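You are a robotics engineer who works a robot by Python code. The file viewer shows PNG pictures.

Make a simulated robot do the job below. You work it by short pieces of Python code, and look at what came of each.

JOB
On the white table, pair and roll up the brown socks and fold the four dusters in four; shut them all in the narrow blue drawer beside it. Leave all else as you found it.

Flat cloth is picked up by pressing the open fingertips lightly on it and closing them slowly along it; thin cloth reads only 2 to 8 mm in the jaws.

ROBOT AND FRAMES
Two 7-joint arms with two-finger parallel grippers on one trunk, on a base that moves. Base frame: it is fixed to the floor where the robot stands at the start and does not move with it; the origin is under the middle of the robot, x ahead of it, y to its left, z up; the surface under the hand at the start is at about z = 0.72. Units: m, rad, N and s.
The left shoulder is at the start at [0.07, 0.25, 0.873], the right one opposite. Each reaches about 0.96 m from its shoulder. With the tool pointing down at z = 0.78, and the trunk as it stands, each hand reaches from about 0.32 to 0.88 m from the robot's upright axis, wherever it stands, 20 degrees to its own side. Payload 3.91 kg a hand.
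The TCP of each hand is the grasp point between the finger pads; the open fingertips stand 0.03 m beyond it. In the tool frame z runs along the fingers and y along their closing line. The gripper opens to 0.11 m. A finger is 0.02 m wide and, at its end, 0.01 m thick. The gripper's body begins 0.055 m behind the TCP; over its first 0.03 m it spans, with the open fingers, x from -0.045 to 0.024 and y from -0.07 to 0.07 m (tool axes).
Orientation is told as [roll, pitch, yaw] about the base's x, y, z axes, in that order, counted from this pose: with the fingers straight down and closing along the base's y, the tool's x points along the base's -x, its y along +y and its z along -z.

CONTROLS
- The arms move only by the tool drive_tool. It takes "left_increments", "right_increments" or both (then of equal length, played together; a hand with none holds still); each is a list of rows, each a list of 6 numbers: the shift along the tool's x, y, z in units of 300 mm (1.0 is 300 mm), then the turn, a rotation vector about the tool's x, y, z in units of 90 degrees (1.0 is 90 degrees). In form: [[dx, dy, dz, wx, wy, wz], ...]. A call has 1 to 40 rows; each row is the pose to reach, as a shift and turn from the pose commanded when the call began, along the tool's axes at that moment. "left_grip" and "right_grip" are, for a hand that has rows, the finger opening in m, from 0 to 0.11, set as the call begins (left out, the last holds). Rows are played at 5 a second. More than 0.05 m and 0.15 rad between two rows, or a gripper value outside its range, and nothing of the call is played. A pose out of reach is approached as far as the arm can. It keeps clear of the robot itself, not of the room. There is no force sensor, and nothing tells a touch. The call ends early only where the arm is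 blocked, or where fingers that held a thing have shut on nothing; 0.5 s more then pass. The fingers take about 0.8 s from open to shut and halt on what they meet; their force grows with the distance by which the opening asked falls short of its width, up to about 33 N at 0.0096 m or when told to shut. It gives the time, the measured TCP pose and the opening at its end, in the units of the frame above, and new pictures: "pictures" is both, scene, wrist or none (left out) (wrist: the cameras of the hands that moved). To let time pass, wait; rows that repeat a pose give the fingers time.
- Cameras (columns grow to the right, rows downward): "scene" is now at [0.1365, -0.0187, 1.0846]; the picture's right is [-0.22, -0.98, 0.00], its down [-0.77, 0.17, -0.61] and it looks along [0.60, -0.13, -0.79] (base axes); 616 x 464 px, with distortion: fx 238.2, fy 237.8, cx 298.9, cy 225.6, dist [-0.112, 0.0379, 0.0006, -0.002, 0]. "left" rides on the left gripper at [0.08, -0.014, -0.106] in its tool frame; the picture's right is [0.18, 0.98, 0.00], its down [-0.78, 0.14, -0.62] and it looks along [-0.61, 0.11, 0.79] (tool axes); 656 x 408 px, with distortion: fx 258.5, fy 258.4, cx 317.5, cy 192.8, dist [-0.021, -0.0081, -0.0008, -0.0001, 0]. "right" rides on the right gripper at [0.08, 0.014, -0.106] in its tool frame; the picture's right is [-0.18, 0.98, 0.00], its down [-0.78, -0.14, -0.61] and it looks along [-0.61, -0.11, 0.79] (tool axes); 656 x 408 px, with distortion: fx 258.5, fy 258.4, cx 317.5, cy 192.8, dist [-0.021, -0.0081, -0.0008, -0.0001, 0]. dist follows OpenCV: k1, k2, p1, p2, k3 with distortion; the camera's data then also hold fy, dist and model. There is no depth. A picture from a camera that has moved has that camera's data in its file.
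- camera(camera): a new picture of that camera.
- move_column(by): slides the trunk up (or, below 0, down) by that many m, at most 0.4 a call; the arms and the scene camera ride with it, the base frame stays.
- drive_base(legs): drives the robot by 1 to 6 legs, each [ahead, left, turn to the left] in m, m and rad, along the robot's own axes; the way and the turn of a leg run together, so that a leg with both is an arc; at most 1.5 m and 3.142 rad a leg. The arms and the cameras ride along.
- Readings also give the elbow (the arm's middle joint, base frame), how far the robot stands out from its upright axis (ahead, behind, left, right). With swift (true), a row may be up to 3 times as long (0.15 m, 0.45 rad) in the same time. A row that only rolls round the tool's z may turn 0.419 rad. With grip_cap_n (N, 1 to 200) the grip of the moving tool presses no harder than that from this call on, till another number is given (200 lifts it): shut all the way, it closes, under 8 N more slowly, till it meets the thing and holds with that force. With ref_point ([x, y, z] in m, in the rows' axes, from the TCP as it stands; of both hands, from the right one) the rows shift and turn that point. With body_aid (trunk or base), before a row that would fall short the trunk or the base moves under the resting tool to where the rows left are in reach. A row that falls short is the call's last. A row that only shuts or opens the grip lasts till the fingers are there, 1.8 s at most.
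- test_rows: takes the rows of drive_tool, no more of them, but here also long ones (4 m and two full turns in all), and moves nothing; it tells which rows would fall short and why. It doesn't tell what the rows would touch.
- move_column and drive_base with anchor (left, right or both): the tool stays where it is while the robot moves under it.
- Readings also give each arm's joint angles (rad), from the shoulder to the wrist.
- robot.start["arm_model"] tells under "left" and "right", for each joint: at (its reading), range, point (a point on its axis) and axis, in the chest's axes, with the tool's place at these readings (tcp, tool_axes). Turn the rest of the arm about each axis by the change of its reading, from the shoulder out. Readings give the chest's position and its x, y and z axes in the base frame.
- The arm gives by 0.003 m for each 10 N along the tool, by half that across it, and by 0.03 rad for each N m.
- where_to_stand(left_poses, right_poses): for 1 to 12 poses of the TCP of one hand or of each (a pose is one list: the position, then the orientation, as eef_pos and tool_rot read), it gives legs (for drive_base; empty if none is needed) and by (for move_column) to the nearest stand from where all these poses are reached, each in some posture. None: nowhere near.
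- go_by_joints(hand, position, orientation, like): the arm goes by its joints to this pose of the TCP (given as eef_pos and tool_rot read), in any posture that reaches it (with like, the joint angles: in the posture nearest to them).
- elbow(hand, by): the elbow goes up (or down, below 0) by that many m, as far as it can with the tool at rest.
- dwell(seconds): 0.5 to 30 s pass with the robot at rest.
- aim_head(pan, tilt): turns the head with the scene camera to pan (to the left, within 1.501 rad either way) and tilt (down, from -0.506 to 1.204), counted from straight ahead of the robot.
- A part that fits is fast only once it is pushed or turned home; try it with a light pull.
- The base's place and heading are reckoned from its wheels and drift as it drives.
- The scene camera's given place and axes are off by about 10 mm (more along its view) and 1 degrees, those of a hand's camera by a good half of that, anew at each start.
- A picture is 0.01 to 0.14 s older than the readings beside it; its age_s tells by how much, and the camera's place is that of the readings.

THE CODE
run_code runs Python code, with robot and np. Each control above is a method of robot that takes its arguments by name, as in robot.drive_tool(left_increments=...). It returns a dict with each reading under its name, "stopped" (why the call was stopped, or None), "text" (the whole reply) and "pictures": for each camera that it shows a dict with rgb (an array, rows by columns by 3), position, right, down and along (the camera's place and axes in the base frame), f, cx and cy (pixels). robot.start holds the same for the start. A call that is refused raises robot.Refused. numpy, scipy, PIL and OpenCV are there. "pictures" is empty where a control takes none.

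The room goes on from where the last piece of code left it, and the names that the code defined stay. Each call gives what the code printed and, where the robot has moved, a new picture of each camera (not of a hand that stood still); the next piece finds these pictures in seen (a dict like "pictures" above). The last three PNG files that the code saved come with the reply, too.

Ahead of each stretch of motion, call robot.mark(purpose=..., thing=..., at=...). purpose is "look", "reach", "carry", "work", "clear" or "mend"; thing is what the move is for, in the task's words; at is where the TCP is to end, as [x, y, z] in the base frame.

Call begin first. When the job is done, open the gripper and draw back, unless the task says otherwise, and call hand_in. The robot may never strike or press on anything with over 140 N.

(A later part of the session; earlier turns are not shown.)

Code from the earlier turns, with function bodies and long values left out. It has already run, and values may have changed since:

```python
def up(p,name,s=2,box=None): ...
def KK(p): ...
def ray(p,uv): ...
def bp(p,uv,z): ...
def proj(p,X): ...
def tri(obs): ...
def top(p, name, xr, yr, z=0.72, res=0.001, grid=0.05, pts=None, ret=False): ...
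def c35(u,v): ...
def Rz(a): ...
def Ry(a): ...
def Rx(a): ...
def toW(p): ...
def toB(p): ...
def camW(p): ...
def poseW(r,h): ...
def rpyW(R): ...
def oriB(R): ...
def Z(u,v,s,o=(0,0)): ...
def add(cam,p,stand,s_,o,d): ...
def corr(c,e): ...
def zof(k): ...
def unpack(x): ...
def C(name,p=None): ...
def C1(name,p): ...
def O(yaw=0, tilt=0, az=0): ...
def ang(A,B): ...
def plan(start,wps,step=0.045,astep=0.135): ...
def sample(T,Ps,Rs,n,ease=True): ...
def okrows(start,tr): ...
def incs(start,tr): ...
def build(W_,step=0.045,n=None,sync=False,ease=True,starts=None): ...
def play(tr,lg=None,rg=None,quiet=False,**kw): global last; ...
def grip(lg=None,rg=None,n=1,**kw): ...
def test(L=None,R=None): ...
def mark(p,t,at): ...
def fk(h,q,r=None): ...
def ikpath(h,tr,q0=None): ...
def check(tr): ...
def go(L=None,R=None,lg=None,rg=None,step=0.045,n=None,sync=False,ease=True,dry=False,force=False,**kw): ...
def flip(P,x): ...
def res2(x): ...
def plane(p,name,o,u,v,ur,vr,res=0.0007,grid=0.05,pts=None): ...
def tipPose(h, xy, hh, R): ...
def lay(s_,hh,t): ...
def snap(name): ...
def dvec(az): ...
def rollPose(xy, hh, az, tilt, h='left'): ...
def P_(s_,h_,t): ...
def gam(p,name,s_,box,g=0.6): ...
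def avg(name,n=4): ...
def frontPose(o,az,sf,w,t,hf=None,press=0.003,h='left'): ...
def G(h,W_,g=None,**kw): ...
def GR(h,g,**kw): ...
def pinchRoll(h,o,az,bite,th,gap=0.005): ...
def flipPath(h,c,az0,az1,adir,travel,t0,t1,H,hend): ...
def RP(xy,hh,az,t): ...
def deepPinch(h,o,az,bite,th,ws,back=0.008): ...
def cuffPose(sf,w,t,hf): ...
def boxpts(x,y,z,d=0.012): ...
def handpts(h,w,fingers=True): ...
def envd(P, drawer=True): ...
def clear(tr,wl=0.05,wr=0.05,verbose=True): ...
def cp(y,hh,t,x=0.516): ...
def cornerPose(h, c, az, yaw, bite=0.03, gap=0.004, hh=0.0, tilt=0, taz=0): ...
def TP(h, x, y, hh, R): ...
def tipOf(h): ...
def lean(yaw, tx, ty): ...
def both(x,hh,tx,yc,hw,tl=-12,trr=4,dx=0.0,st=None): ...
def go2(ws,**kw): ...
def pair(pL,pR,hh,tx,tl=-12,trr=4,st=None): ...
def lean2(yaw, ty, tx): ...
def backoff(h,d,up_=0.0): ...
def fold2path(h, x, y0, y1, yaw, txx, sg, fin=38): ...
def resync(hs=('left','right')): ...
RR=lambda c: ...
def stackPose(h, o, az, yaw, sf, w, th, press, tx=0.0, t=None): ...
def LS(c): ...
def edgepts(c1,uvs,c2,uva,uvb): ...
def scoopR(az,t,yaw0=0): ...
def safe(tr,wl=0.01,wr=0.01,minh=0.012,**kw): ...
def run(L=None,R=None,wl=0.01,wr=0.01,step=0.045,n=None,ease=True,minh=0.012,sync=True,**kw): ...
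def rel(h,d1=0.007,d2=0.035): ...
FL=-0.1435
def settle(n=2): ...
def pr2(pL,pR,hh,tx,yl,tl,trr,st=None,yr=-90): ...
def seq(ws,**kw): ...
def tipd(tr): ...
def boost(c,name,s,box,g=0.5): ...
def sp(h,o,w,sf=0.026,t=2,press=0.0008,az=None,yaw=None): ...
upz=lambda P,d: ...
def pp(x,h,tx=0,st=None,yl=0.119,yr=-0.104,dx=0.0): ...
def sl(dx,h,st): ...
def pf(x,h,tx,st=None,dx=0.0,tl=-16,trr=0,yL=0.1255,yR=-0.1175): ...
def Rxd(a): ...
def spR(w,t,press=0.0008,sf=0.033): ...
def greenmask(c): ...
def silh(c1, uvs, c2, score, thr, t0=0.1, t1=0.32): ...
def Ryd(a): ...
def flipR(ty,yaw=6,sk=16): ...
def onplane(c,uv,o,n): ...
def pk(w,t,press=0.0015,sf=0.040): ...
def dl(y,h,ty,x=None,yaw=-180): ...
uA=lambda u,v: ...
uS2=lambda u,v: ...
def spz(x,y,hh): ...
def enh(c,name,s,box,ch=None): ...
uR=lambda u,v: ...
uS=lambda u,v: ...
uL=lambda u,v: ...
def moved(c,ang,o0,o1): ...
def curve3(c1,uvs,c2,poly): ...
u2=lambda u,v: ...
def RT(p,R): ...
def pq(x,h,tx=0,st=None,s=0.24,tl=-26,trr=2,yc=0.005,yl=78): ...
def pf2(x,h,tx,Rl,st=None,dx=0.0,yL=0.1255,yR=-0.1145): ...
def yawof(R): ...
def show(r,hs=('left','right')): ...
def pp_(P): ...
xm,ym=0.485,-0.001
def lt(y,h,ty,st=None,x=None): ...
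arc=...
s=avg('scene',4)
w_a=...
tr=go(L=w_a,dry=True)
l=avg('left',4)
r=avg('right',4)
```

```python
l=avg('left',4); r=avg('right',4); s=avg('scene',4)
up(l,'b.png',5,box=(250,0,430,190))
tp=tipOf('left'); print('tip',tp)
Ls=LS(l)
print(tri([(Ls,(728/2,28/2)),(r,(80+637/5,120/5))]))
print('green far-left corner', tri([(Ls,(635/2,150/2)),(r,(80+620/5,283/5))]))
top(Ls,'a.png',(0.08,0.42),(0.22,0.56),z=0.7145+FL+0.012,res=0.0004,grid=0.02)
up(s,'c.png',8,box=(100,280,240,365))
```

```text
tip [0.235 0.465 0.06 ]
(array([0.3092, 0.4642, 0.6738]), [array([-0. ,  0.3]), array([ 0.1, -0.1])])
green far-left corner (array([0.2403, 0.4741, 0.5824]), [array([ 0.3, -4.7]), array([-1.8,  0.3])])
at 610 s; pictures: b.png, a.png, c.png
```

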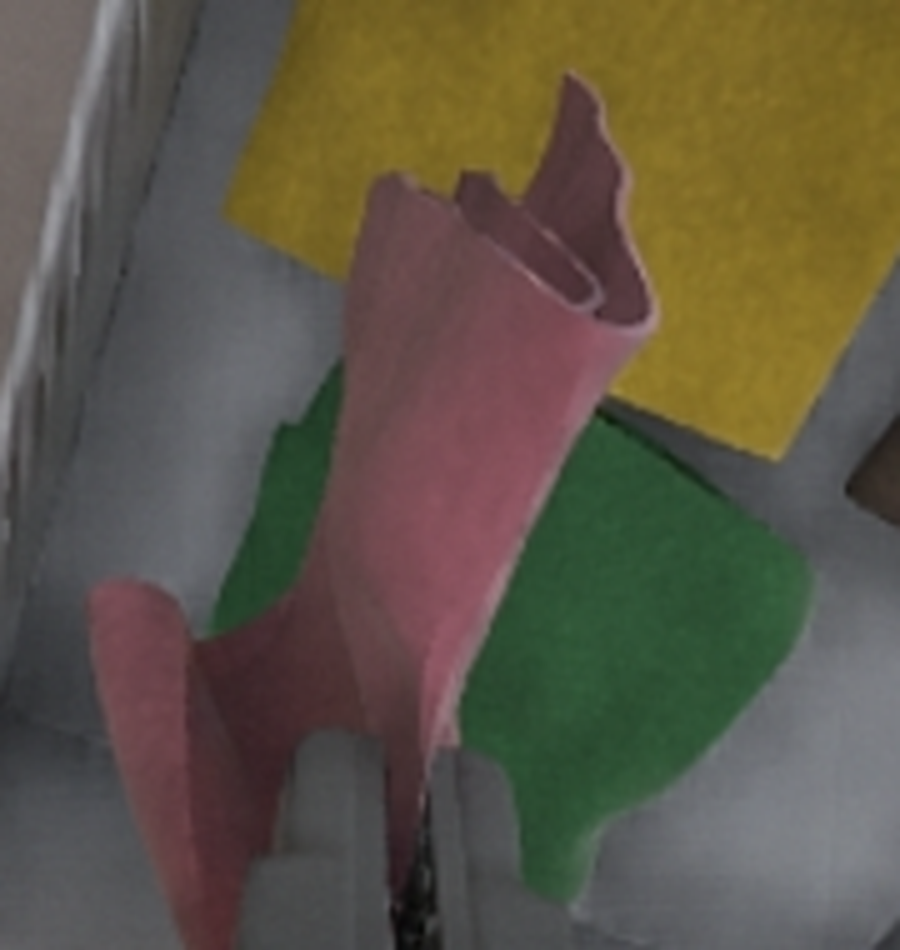

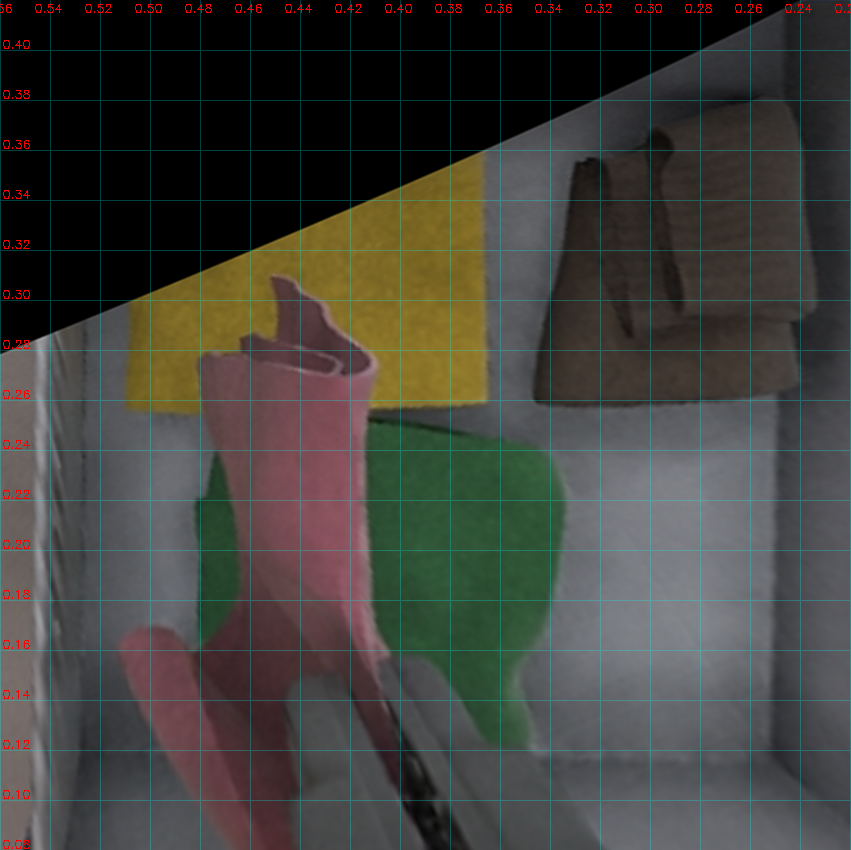

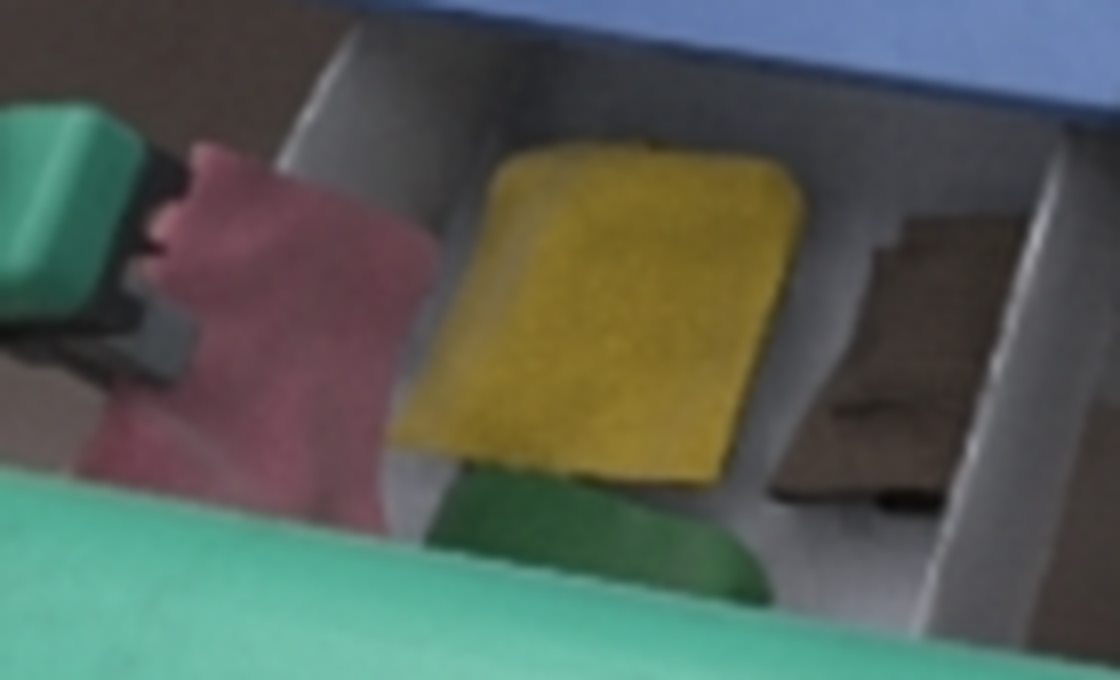

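```python
xd=0.195
arc=[dl(0.468,0.155,0,xd)+(0.025,),dl(0.462,0.127,1,xd)+(0.015,),dl(0.435,0.116,6,xd)+(0.018,),dl(0.40,0.095,11,xd)+(0.018,),dl(0.37,0.066,15,xd)+(0.018,),dl(0.352,0.036,17,xd)+(0.015,)]
tr=go(L=arc,dry=True)
mark('carry','pink duster: lay it in the drawer',(xd,0.345,0.645))
play(tr)
l=avg('left',4); up(gam(l) if False else l,'b.png',2)
top(LS(l),'a.png',(0.08,0.42),(0.22,0.56),z=0.7145+FL+0.02,res=0.0004,grid=0.02)
r=avg('right',4); up(r,'c.png',5,box=(80,0,260,150))
```

```text
15 every row is in reach
left p [0.1952 0.3374 0.6454] err [-1.4  0.1  0.7] [-0.002  0.002  0.002] w 0.0033 q [0.805, 1.143, -2.065, 2.337, 0.393, -1.401, -1.541]
t 612.9 stopped None
at 613 s; pictures: scene, left, b.png, a.png, c.png
```

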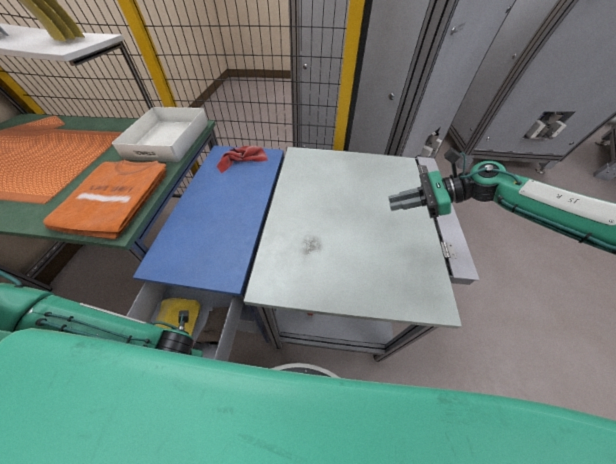

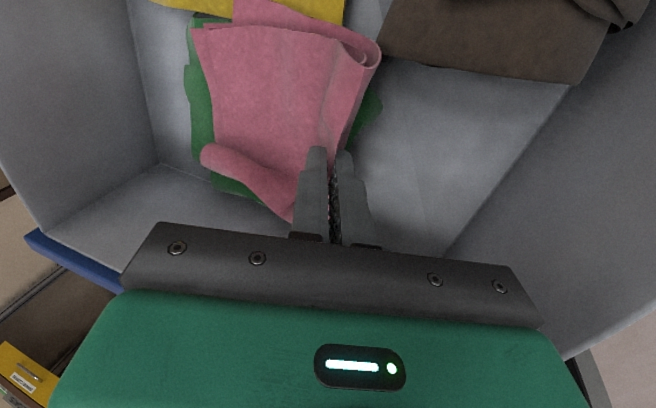

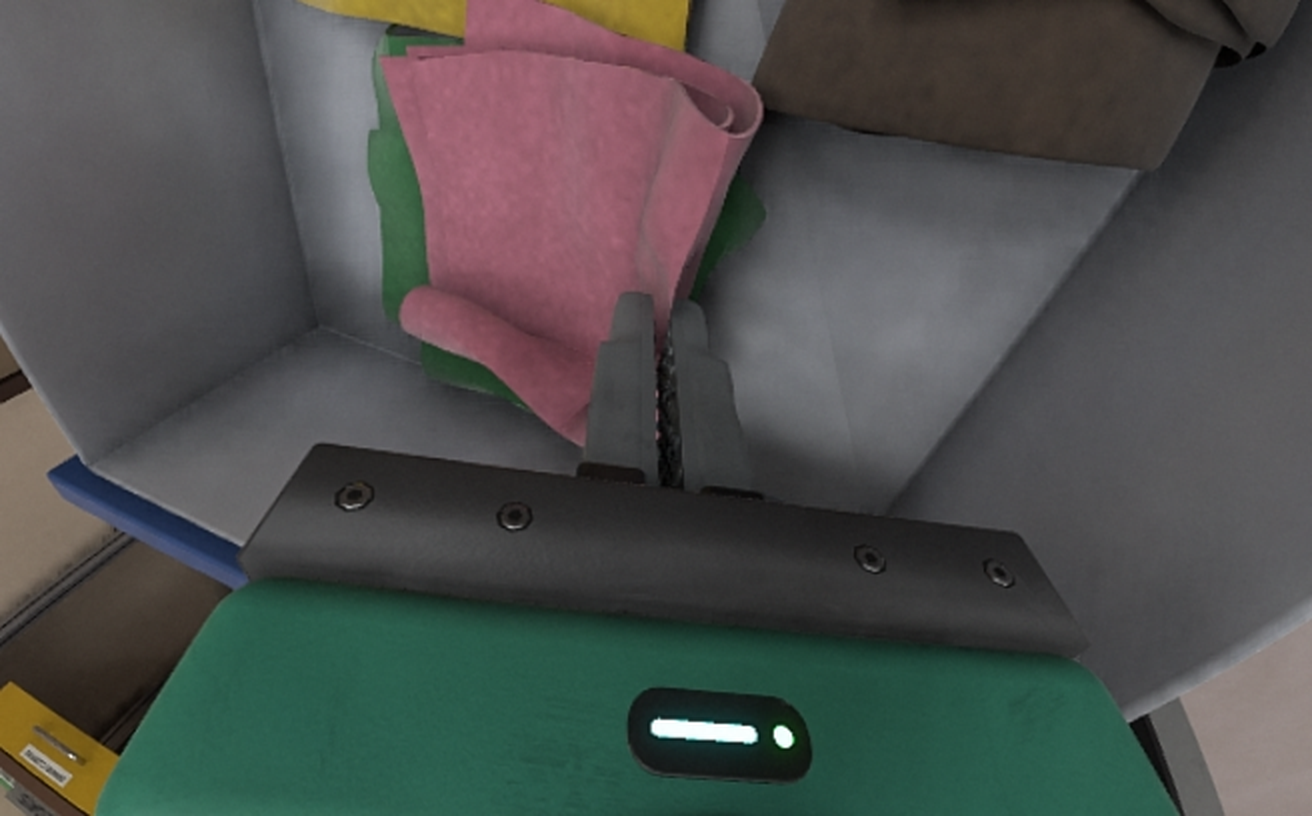

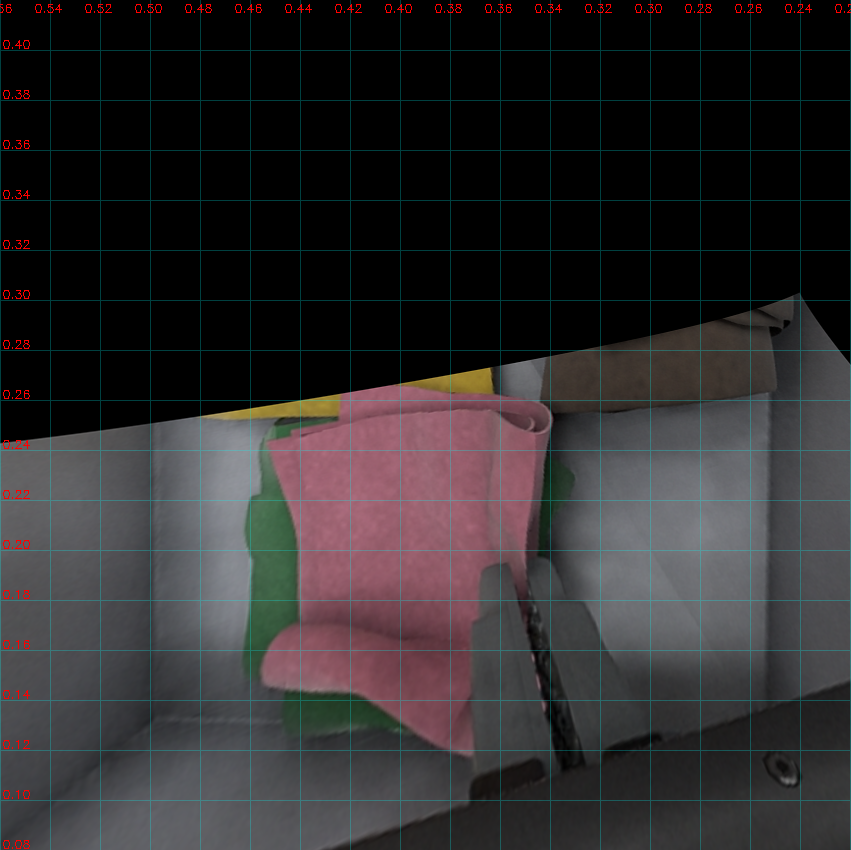

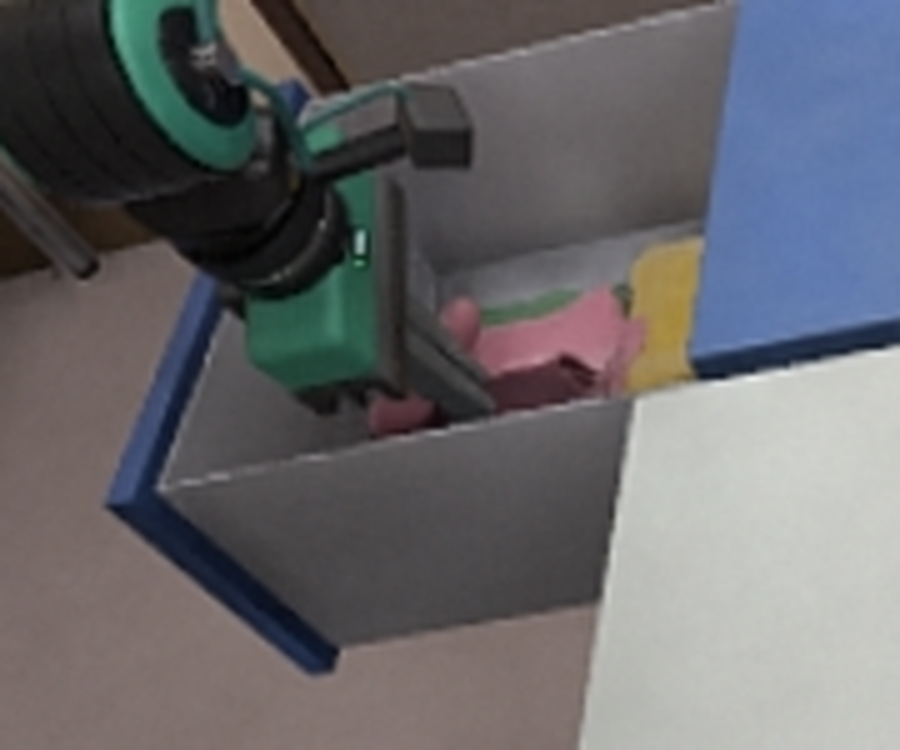

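```python
go(L=[dl(0.345,0.027,16,xd)],n=2)
mark('clear','pink duster',(0.22,0.38,0.75))
grip(lg=0.02)
Wl=[dl(0.343,0.037,16,xd)+(0.006,),dl(0.343,0.07,12,xd)+(0.02,),dl(0.39,0.14,3,0.235)+(0.035,)]
tr=go(L=Wl,dry=True); play(tr)
l=avg('left',5); up(l,'b.png',2)
top(LS(l),'a.png',(0.08,0.42),(0.22,0.56),z=0.7145+FL+0.02,res=0.0004,grid=0.02)
r=avg('right',4); up(r,'c.png',5,box=(80,0,260,150))
```

```text
left p [0.1951 0.3309 0.6374] err [-1.5  0.2  1.6] [0.006 0.001 0.004] w 0.0033 q [0.791, 1.119, -2.061, 2.318, 0.389, -1.391, -1.529]
t 613.6 stopped None
left p [0.1959 0.331  0.6367] err [-0.7  0.3  0.9] [0.006 0.001 0.004] w 0.0204 q [0.792, 1.119, -2.059, 2.314, 0.391, -1.389, -1.531]
t 614.3 stopped None
8 every row is in reach
left p [0.2353 0.3823 0.7515] err [-1.3 -0.2  1.5] [ 0.004  0.002 -0.   ] w 0.0204 q [1.021, 1.592, -1.909, 2.489, 0.773, -1.121, -2.028]
t 616.4 stopped None
at 616 s; pictures: scene, left, b.png, a.png, c.png
```

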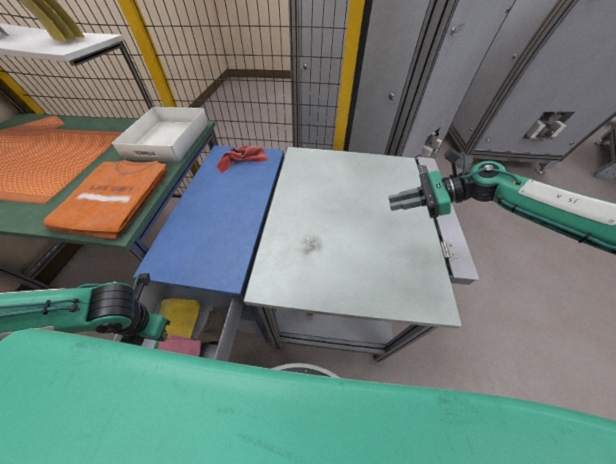

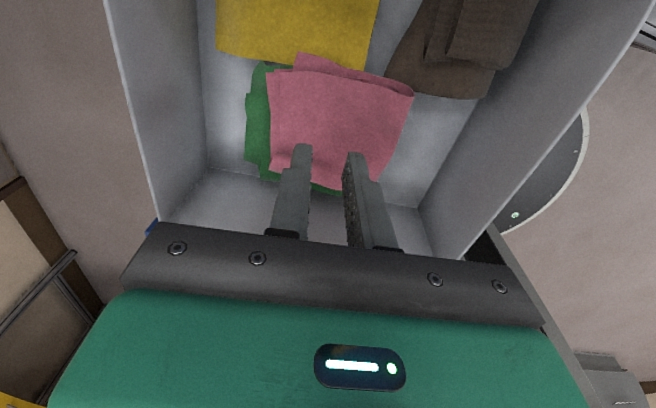

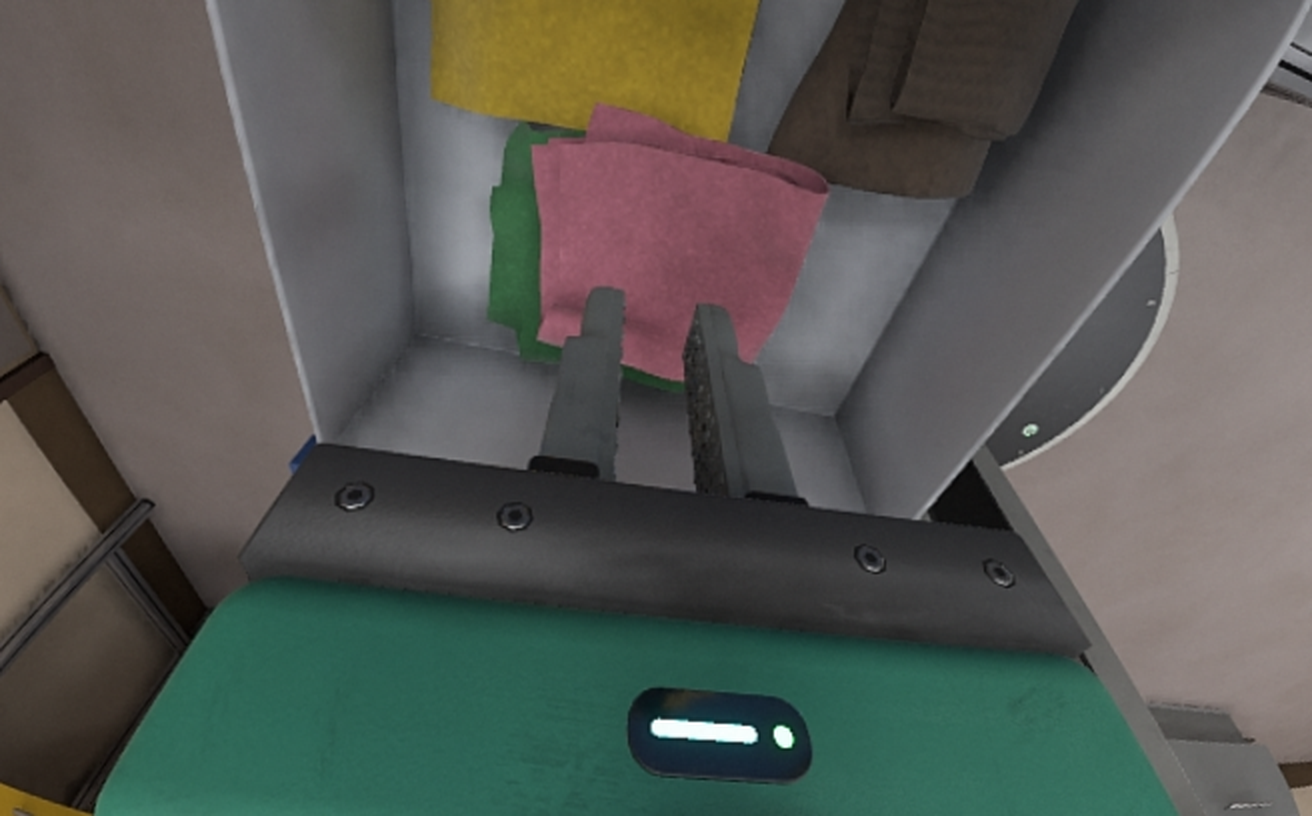

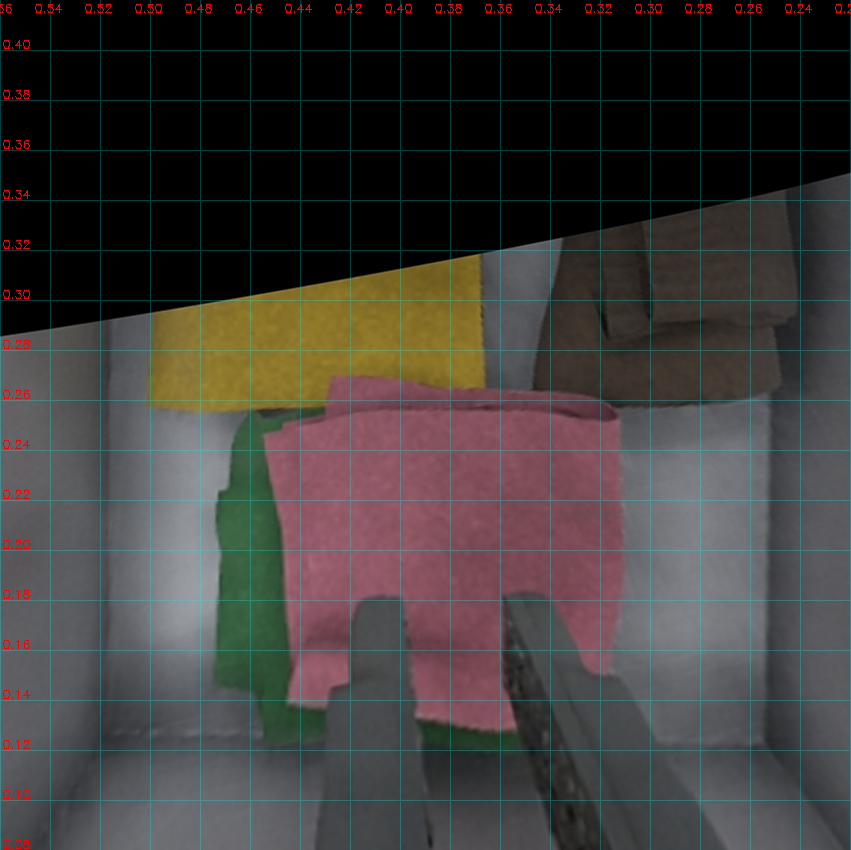

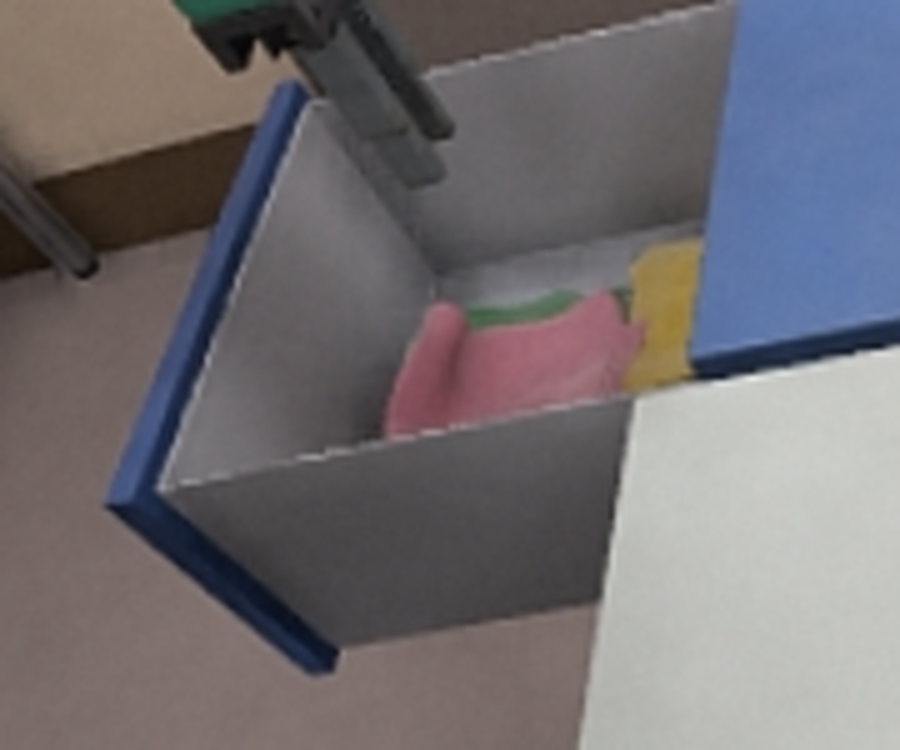

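```python
s=avg('scene',8); up(s,'a.png',12,box=(205,135,280,185))
top(s,'b.png',(0.8,1.14),(0.2,0.56),z=0.722,res=0.0005,grid=0.02)
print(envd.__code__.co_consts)
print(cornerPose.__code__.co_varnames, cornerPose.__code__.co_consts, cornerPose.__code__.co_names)
```

```text
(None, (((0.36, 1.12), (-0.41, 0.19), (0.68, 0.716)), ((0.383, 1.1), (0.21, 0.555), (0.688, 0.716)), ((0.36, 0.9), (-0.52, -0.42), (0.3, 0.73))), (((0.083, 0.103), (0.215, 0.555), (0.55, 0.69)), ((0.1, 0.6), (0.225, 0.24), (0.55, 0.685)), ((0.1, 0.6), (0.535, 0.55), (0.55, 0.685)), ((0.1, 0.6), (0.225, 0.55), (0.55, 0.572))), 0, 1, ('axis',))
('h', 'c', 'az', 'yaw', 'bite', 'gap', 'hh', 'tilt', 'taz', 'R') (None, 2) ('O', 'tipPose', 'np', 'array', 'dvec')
at 616 s; pictures: a.png, b.png
```

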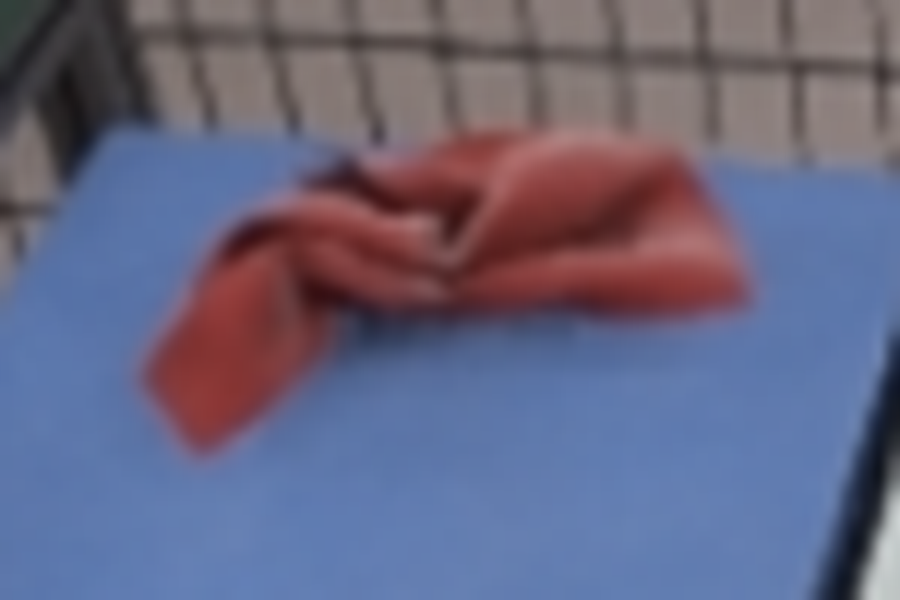

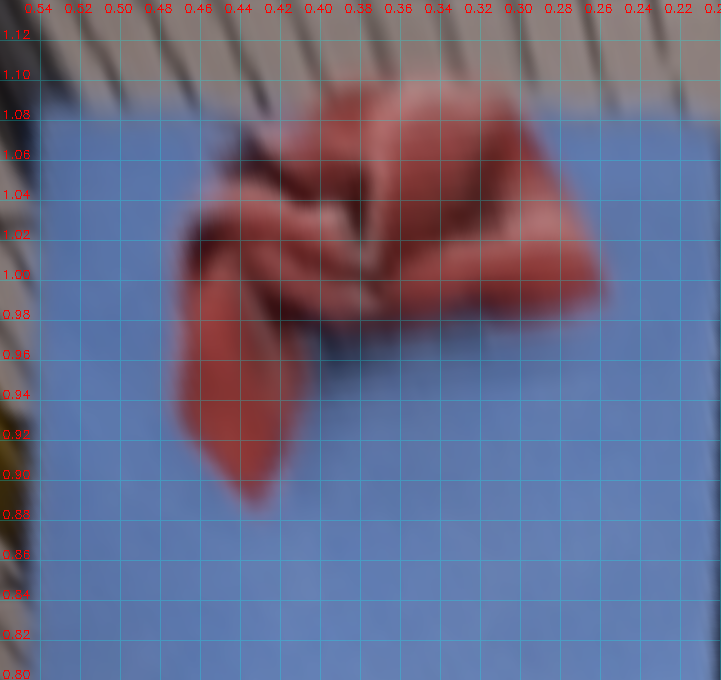

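```python
Wl=[TP('left',0.275,0.425,0.04,O(-165,0,0))+(0.035,),TP('left',0.36,0.44,0.085,O(-140,3,0))+(0.045,),TP('left',0.6,0.44,0.10,O(-100,15,10))+(0.05,),TP('left',0.87,0.435,0.06,O(-90,35,8))+(0.045,)]
tr=go(L=Wl,dry=True); print(clear(tr,0.02,0.016).min(0))
mark('reach','red duster',(0.855,0.43,0.81))
run(L=Wl,lg=0.0,wl=0.02,wr=0.016,grip_cap_n=20)
l=avg('left',5); up(l,'b.png',2)
top(LS(l),'a.png',(0.84,1.10),(0.28,0.54),z=0.717,res=0.0003,grid=0.02)
```

```text
18 every row is in reach
hands 0.532 @ 8 | body-env L,R [0.094 0.204] [17  0] | all-env L,R [0.055 0.196] [17  0] n 18
[0.5321 0.0938 0.2039 0.0548 0.1965]
hands 0.532 @ 8 | body-env L,R [0.094 0.204] [17  0] | all-env L,R [0.055 0.196] [17  0] n 18
left p [0.8536 0.4261 0.8097] err [-0.9 -0.5  1.6] [-0.002  0.001  0.003] w 0.0 q [1.29, 0.658, -1.506, 0.894, 1.159, -0.791, -1.175]
t 620.3 stopped None
at 620 s; pictures: scene, left, b.png, a.png
```

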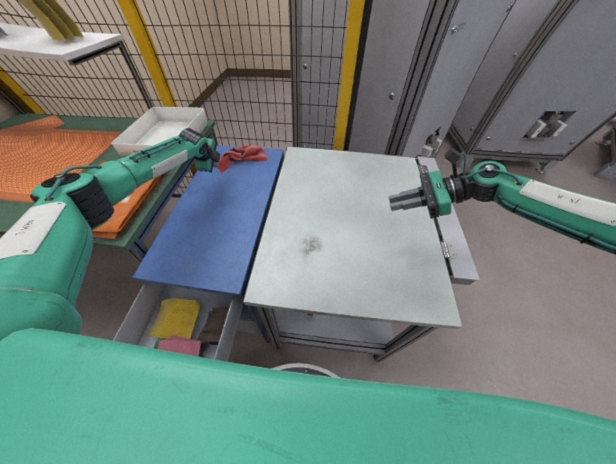

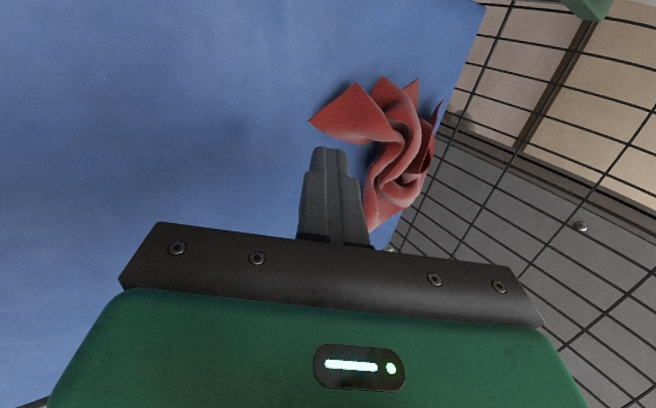

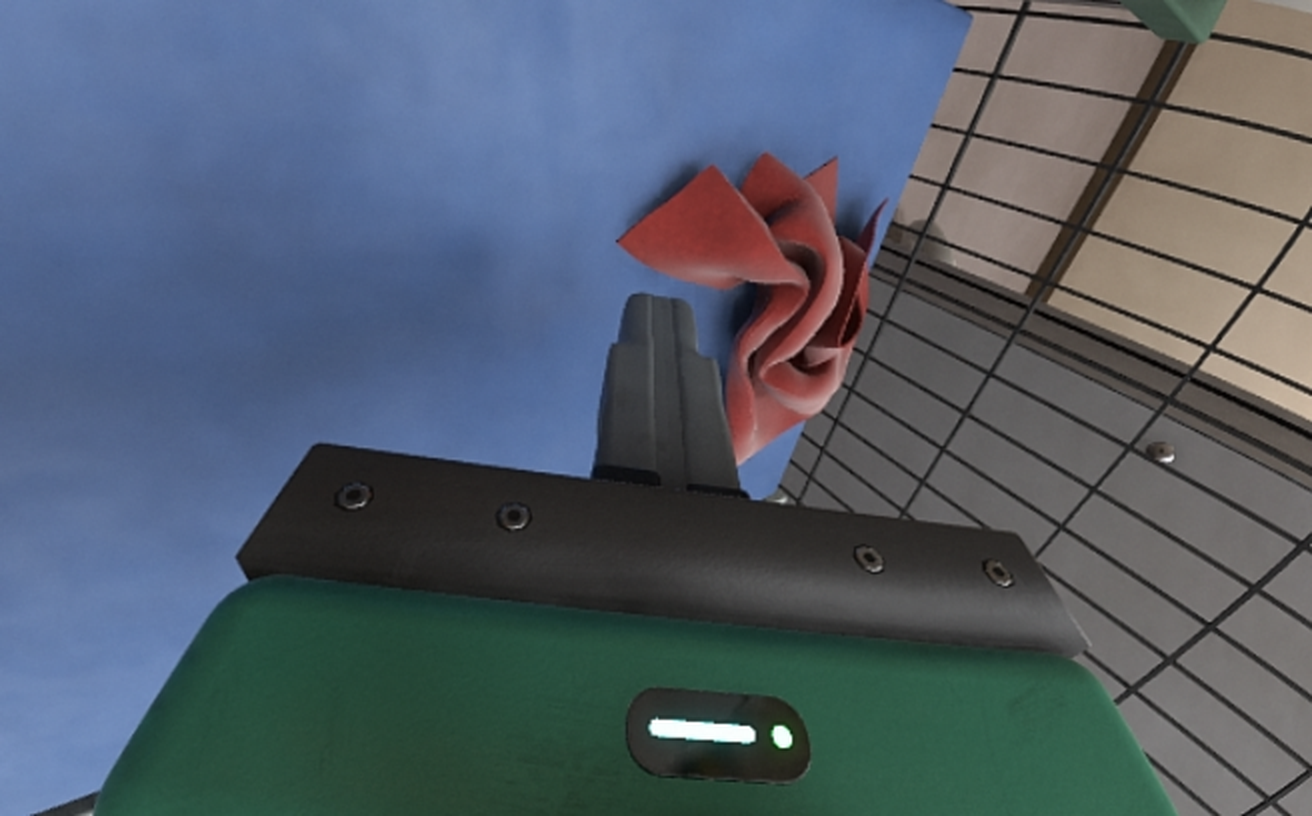

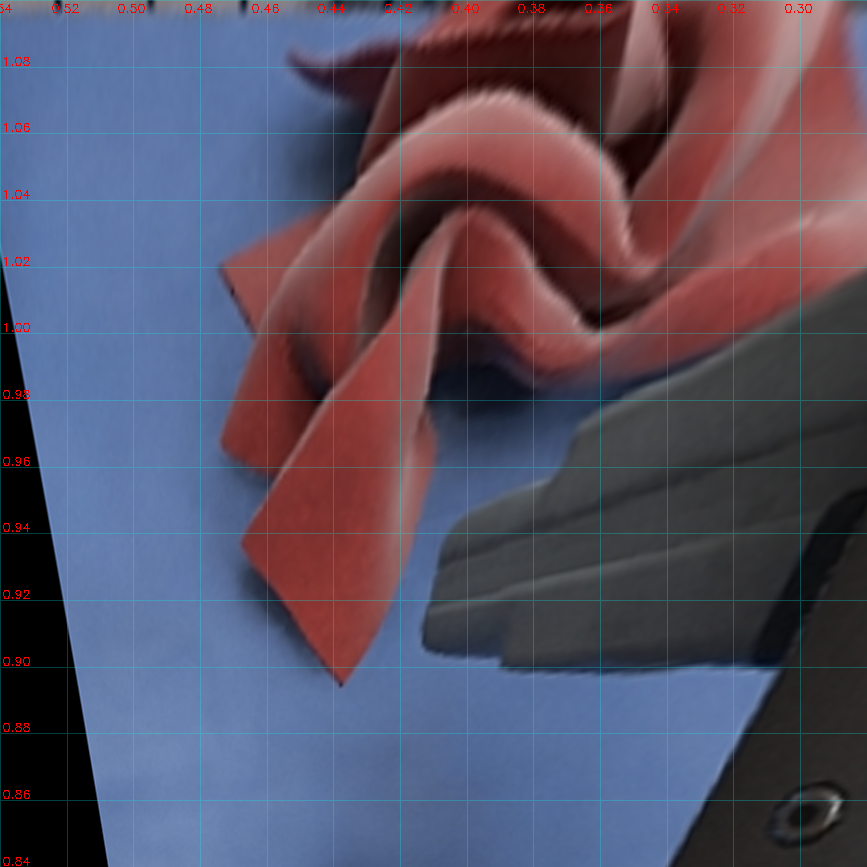

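```python
l=avg('left',8); up(l,'b.png',8,box=(295,60,455,200))
s=avg('scene',8); up(s,'a.png',12,box=(205,135,280,185))
Ls=LS(l)
print(tri([(Ls,(308,120.5)),(s,Z(200,460,12,(205,135)))]))
print(tri([(Ls,(356.5,82.5)),(s,Z(138,378,12,(205,135)))]))
```

```text
(array([0.8955, 0.4369, 0.714 ]), [array([-1.2, -0.6]), array([ 0.1, -0.2])])
(array([0.9285, 0.4696, 0.7238]), [array([-2.3, -1. ]), array([ 0.1, -0.4])])
at 620 s; pictures: b.png, a.png
```

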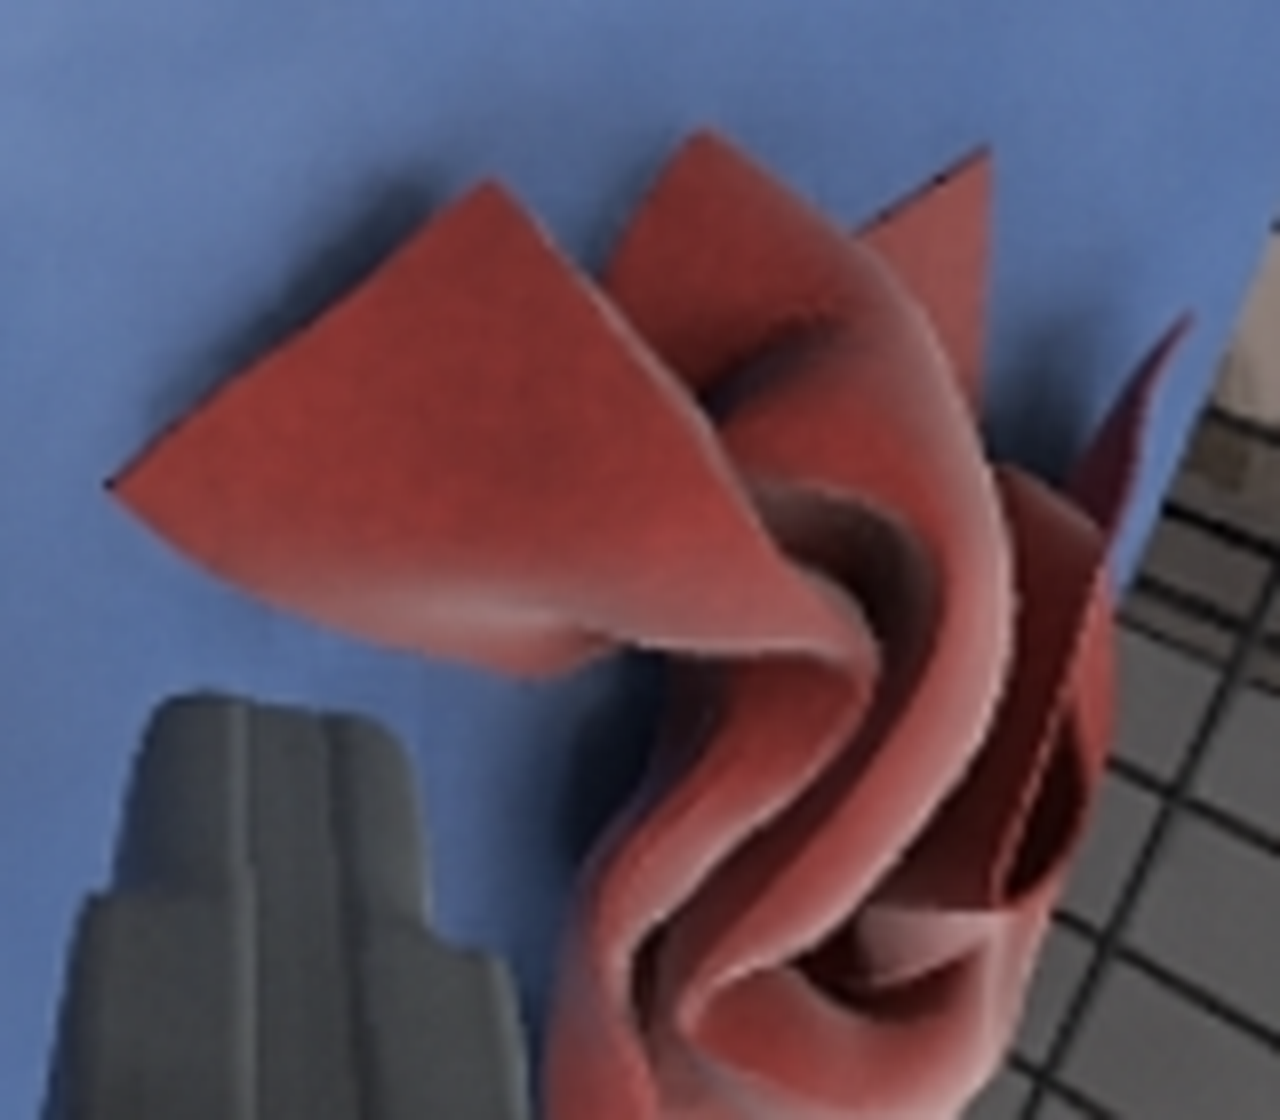

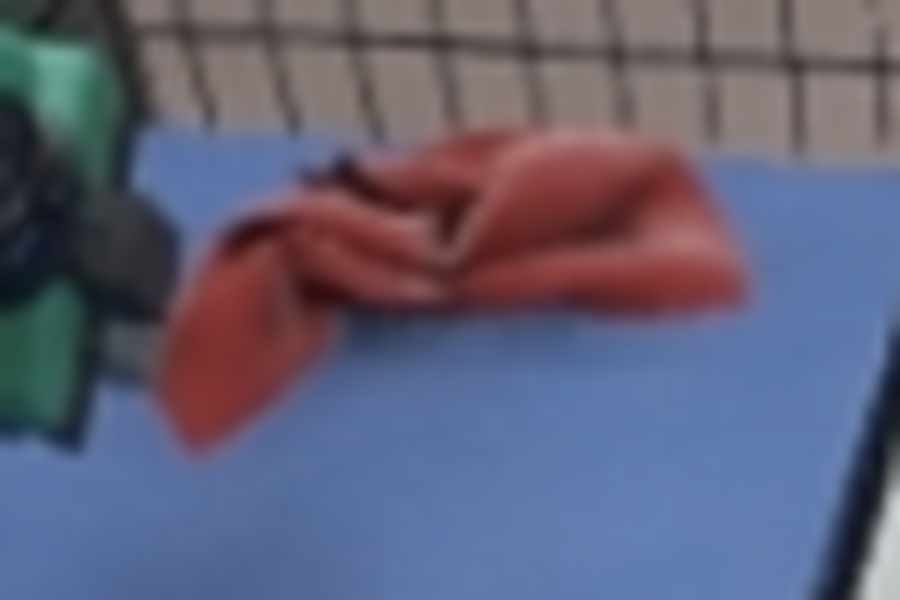

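```python
Rd=O(-88,38,6)
Wl=[TP('left',0.915,0.439,0.03,Rd)+(0.025,),TP('left',0.926,0.440,0.012,Rd)+(0.012,),TP('left',0.926,0.440,0.003,Rd)+(0.006,)]
tr=go(L=Wl,dry=True); print(clear(tr,0.0,0.016).min(0))
mark('reach','red duster: its corner',(0.908,0.432,0.75))
run(L=Wl,wl=0.0,wr=0.016)
l=avg('left',4); up(l,'b.png',4,box=(230,20,460,220))
```

```text
7 left hand would fall short: row 5, 6, 7 (row 5: the arm is stretched; short by 0.007 m and 0.0 rad; the last pose is in reach with the trunk moved by -0.05 m; with body_aid the robot looks for a place from which the rows are in reach)
hands 0.542 @ 0 | body-env L,R [0.033 0.204] [6 0] | all-env L,R [0.003 0.196] [6 0] n 7
[0.5415 0.0326 0.2039 0.0033 0.1965]
Traceback (most recent call last):
  File "code260", line 6, in <module>
    run(L=Wl,wl=0.0,wr=0.016)
    ~~~^^^^^^^^^^^^^^^^^^^^^^
  File "code116", line 9, in run
    return safe(build(W_,step,n,sync and len(W_)==2 and len(L)==len(R),ease),wl,wr,minh,**kw)
  File "code116", line 3, in safe
    if 'every row is in reach' not in t: raise RuntimeError('not played: '+t)
                                         ^^^^^^^^^^^^^^^^^^^^^^^^^^^^^^^^^^^^
RuntimeError: not played: left hand would fall short: row 5, 6, 7 (row 5: the arm is stretched; short by 0.007 m and 0.0 rad; the last pose is in reach with the trunk moved by -0.05 m; with body_aid the robot looks for a place from which the rows are in reach)
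at 620 s; pictures: scene
```

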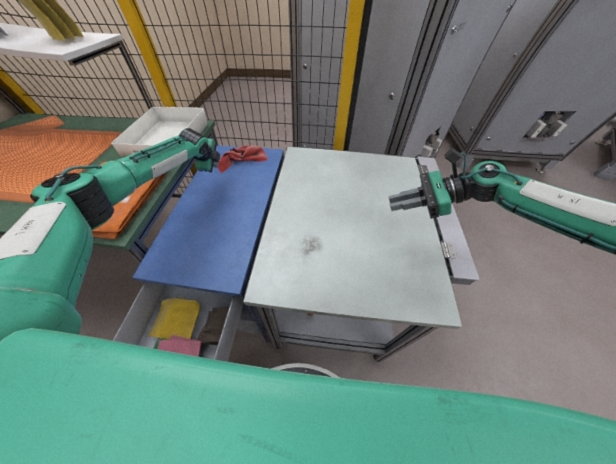

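```python
for tl_,az_,yw in ((42,13,-85),(43,13,-77)):
    Rd=O(yw,tl_,az_)
    Wl=[TP('left',0.912,0.439,0.03,Rd)+(0.025,),TP('left',0.924,0.441,0.012,Rd)+(0.012,),TP('left',0.924,0.441,0.003,Rd)+(0.006,)]
    tr=go(L=Wl,dry=True); print(clear(tr,0.0,0.016).min(0))
```

```text
7 every row is in reach
hands 0.527 @ 2 | body-env L,R [0.023 0.204] [6 0] | all-env L,R [0.002 0.196] [6 0] n 7
[0.5265 0.0231 0.2039 0.0023 0.1965]
7 every row is in reach
hands 0.521 @ 2 | body-env L,R [0.025 0.204] [6 0] | all-env L,R [0.003 0.196] [6 0] n 7
[0.521  0.0249 0.2039 0.003  0.1965]
at 620 s; pictures: scene
```

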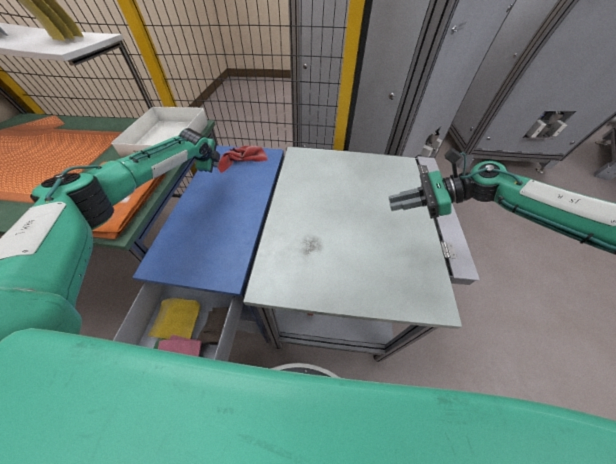

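```python
Rd=O(-79,42,12)
Wl=[TP('left',0.912,0.439,0.03,Rd)+(0.025,),TP('left',0.924,0.441,0.012,Rd)+(0.012,),TP('left',0.924,0.441,0.003,Rd)+(0.006,)]
mark('reach','red duster: its corner',(0.906,0.432,0.75))
run(L=Wl,wl=0.0,wr=0.016)
l=avg('left',4); up(l,'b.png',4,box=(230,20,460,220))
```

```text
hands 0.526 @ 2 | body-env L,R [0.026 0.204] [6 0] | all-env L,R [0.003 0.196] [6 0] n 7
left p [0.9073 0.4313 0.7527] err [1.3 0.4 3.9] [ 0.003 -0.004 -0.007] w 0.0 q [1.208, 0.365, -1.403, 0.333, 1.206, -0.539, -1.276]
t 621.9 stopped None
at 622 s; pictures: scene, left, b.png
```

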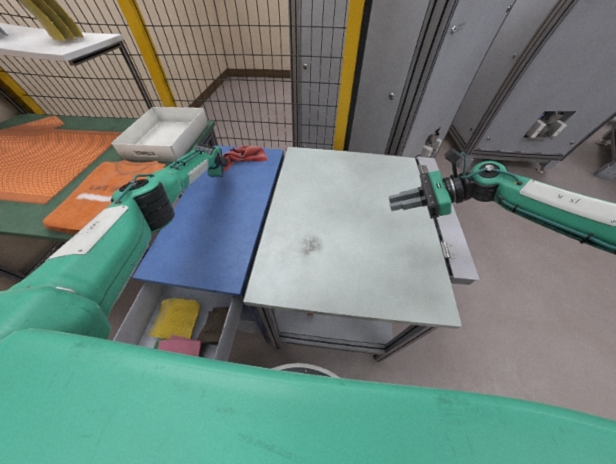

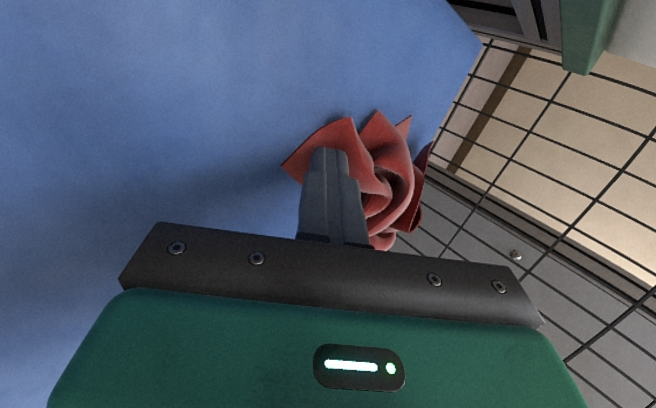

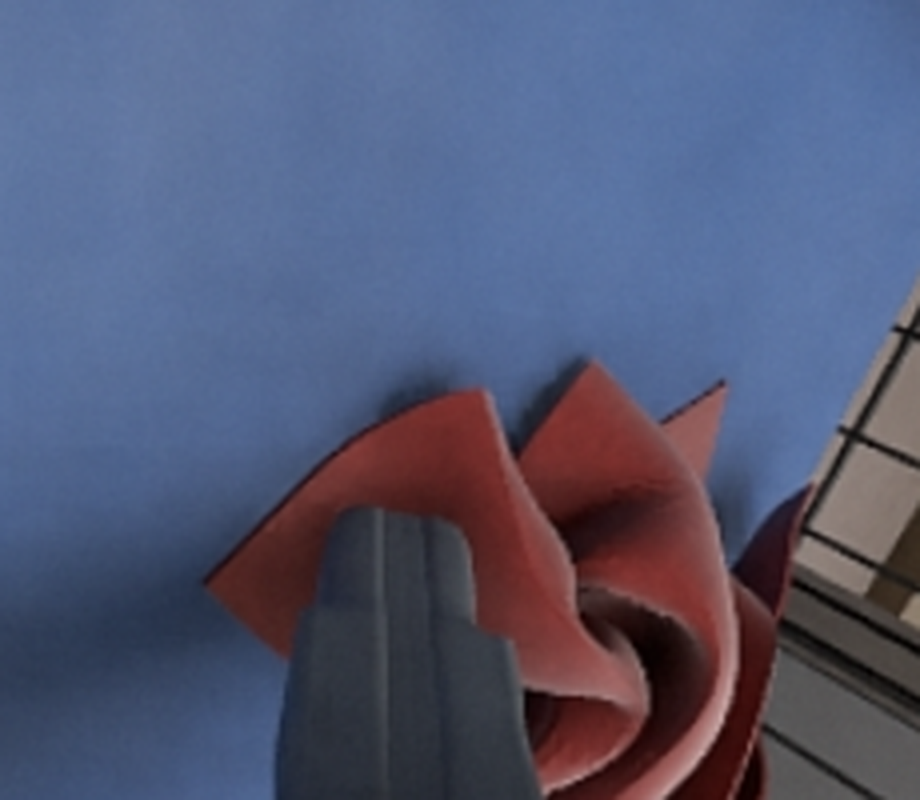

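```python
def dg(x,y,t): return TP('left',x,y,0.01*np.sin(np.radians(t))-0.0033,O(-79,t,12))+(0.02,)
Wl=[dg(0.89,0.434,38),dg(0.84,0.424,29),dg(0.79,0.414,18),dg(0.735,0.403,6)]
tr=go(L=Wl,dry=True); print(clear(tr,0.0,0.016).min(0))
mark('work','red duster: slide it nearer',(0.735,0.397,0.75))
run(L=Wl,wl=0.0,wr=0.016)
l=avg('left',4); up(l,'b.png',2)
top(LS(l),'a.png',(0.66,0.96),(0.26,0.52),z=0.717,res=0.0003,grid=0.02)
s=avg('scene',5); up(s,'c.png',8,box=(180,135,290,225))
```

```text
10 every row is in reach
hands 0.513 @ 5 | body-env L,R [0.028 0.204] [0 0] | all-env L,R [0.003 0.196] [0 0] n 10
[0.5134 0.0279 0.2039 0.0031 0.1965]
hands 0.513 @ 5 | body-env L,R [0.028 0.204] [0 0] | all-env L,R [0.003 0.196] [0 0] n 10
left p [0.7328 0.3959 0.7543] err [-0.7 -0.5  3.2] [ 0.004 -0.002 -0.004] w 0.0 q [1.253, 0.723, -1.531, 1.07, 1.377, -1.216, -1.004]
t 624.3 stopped None
at 624 s; pictures: scene, left, b.png, a.png, c.png
```

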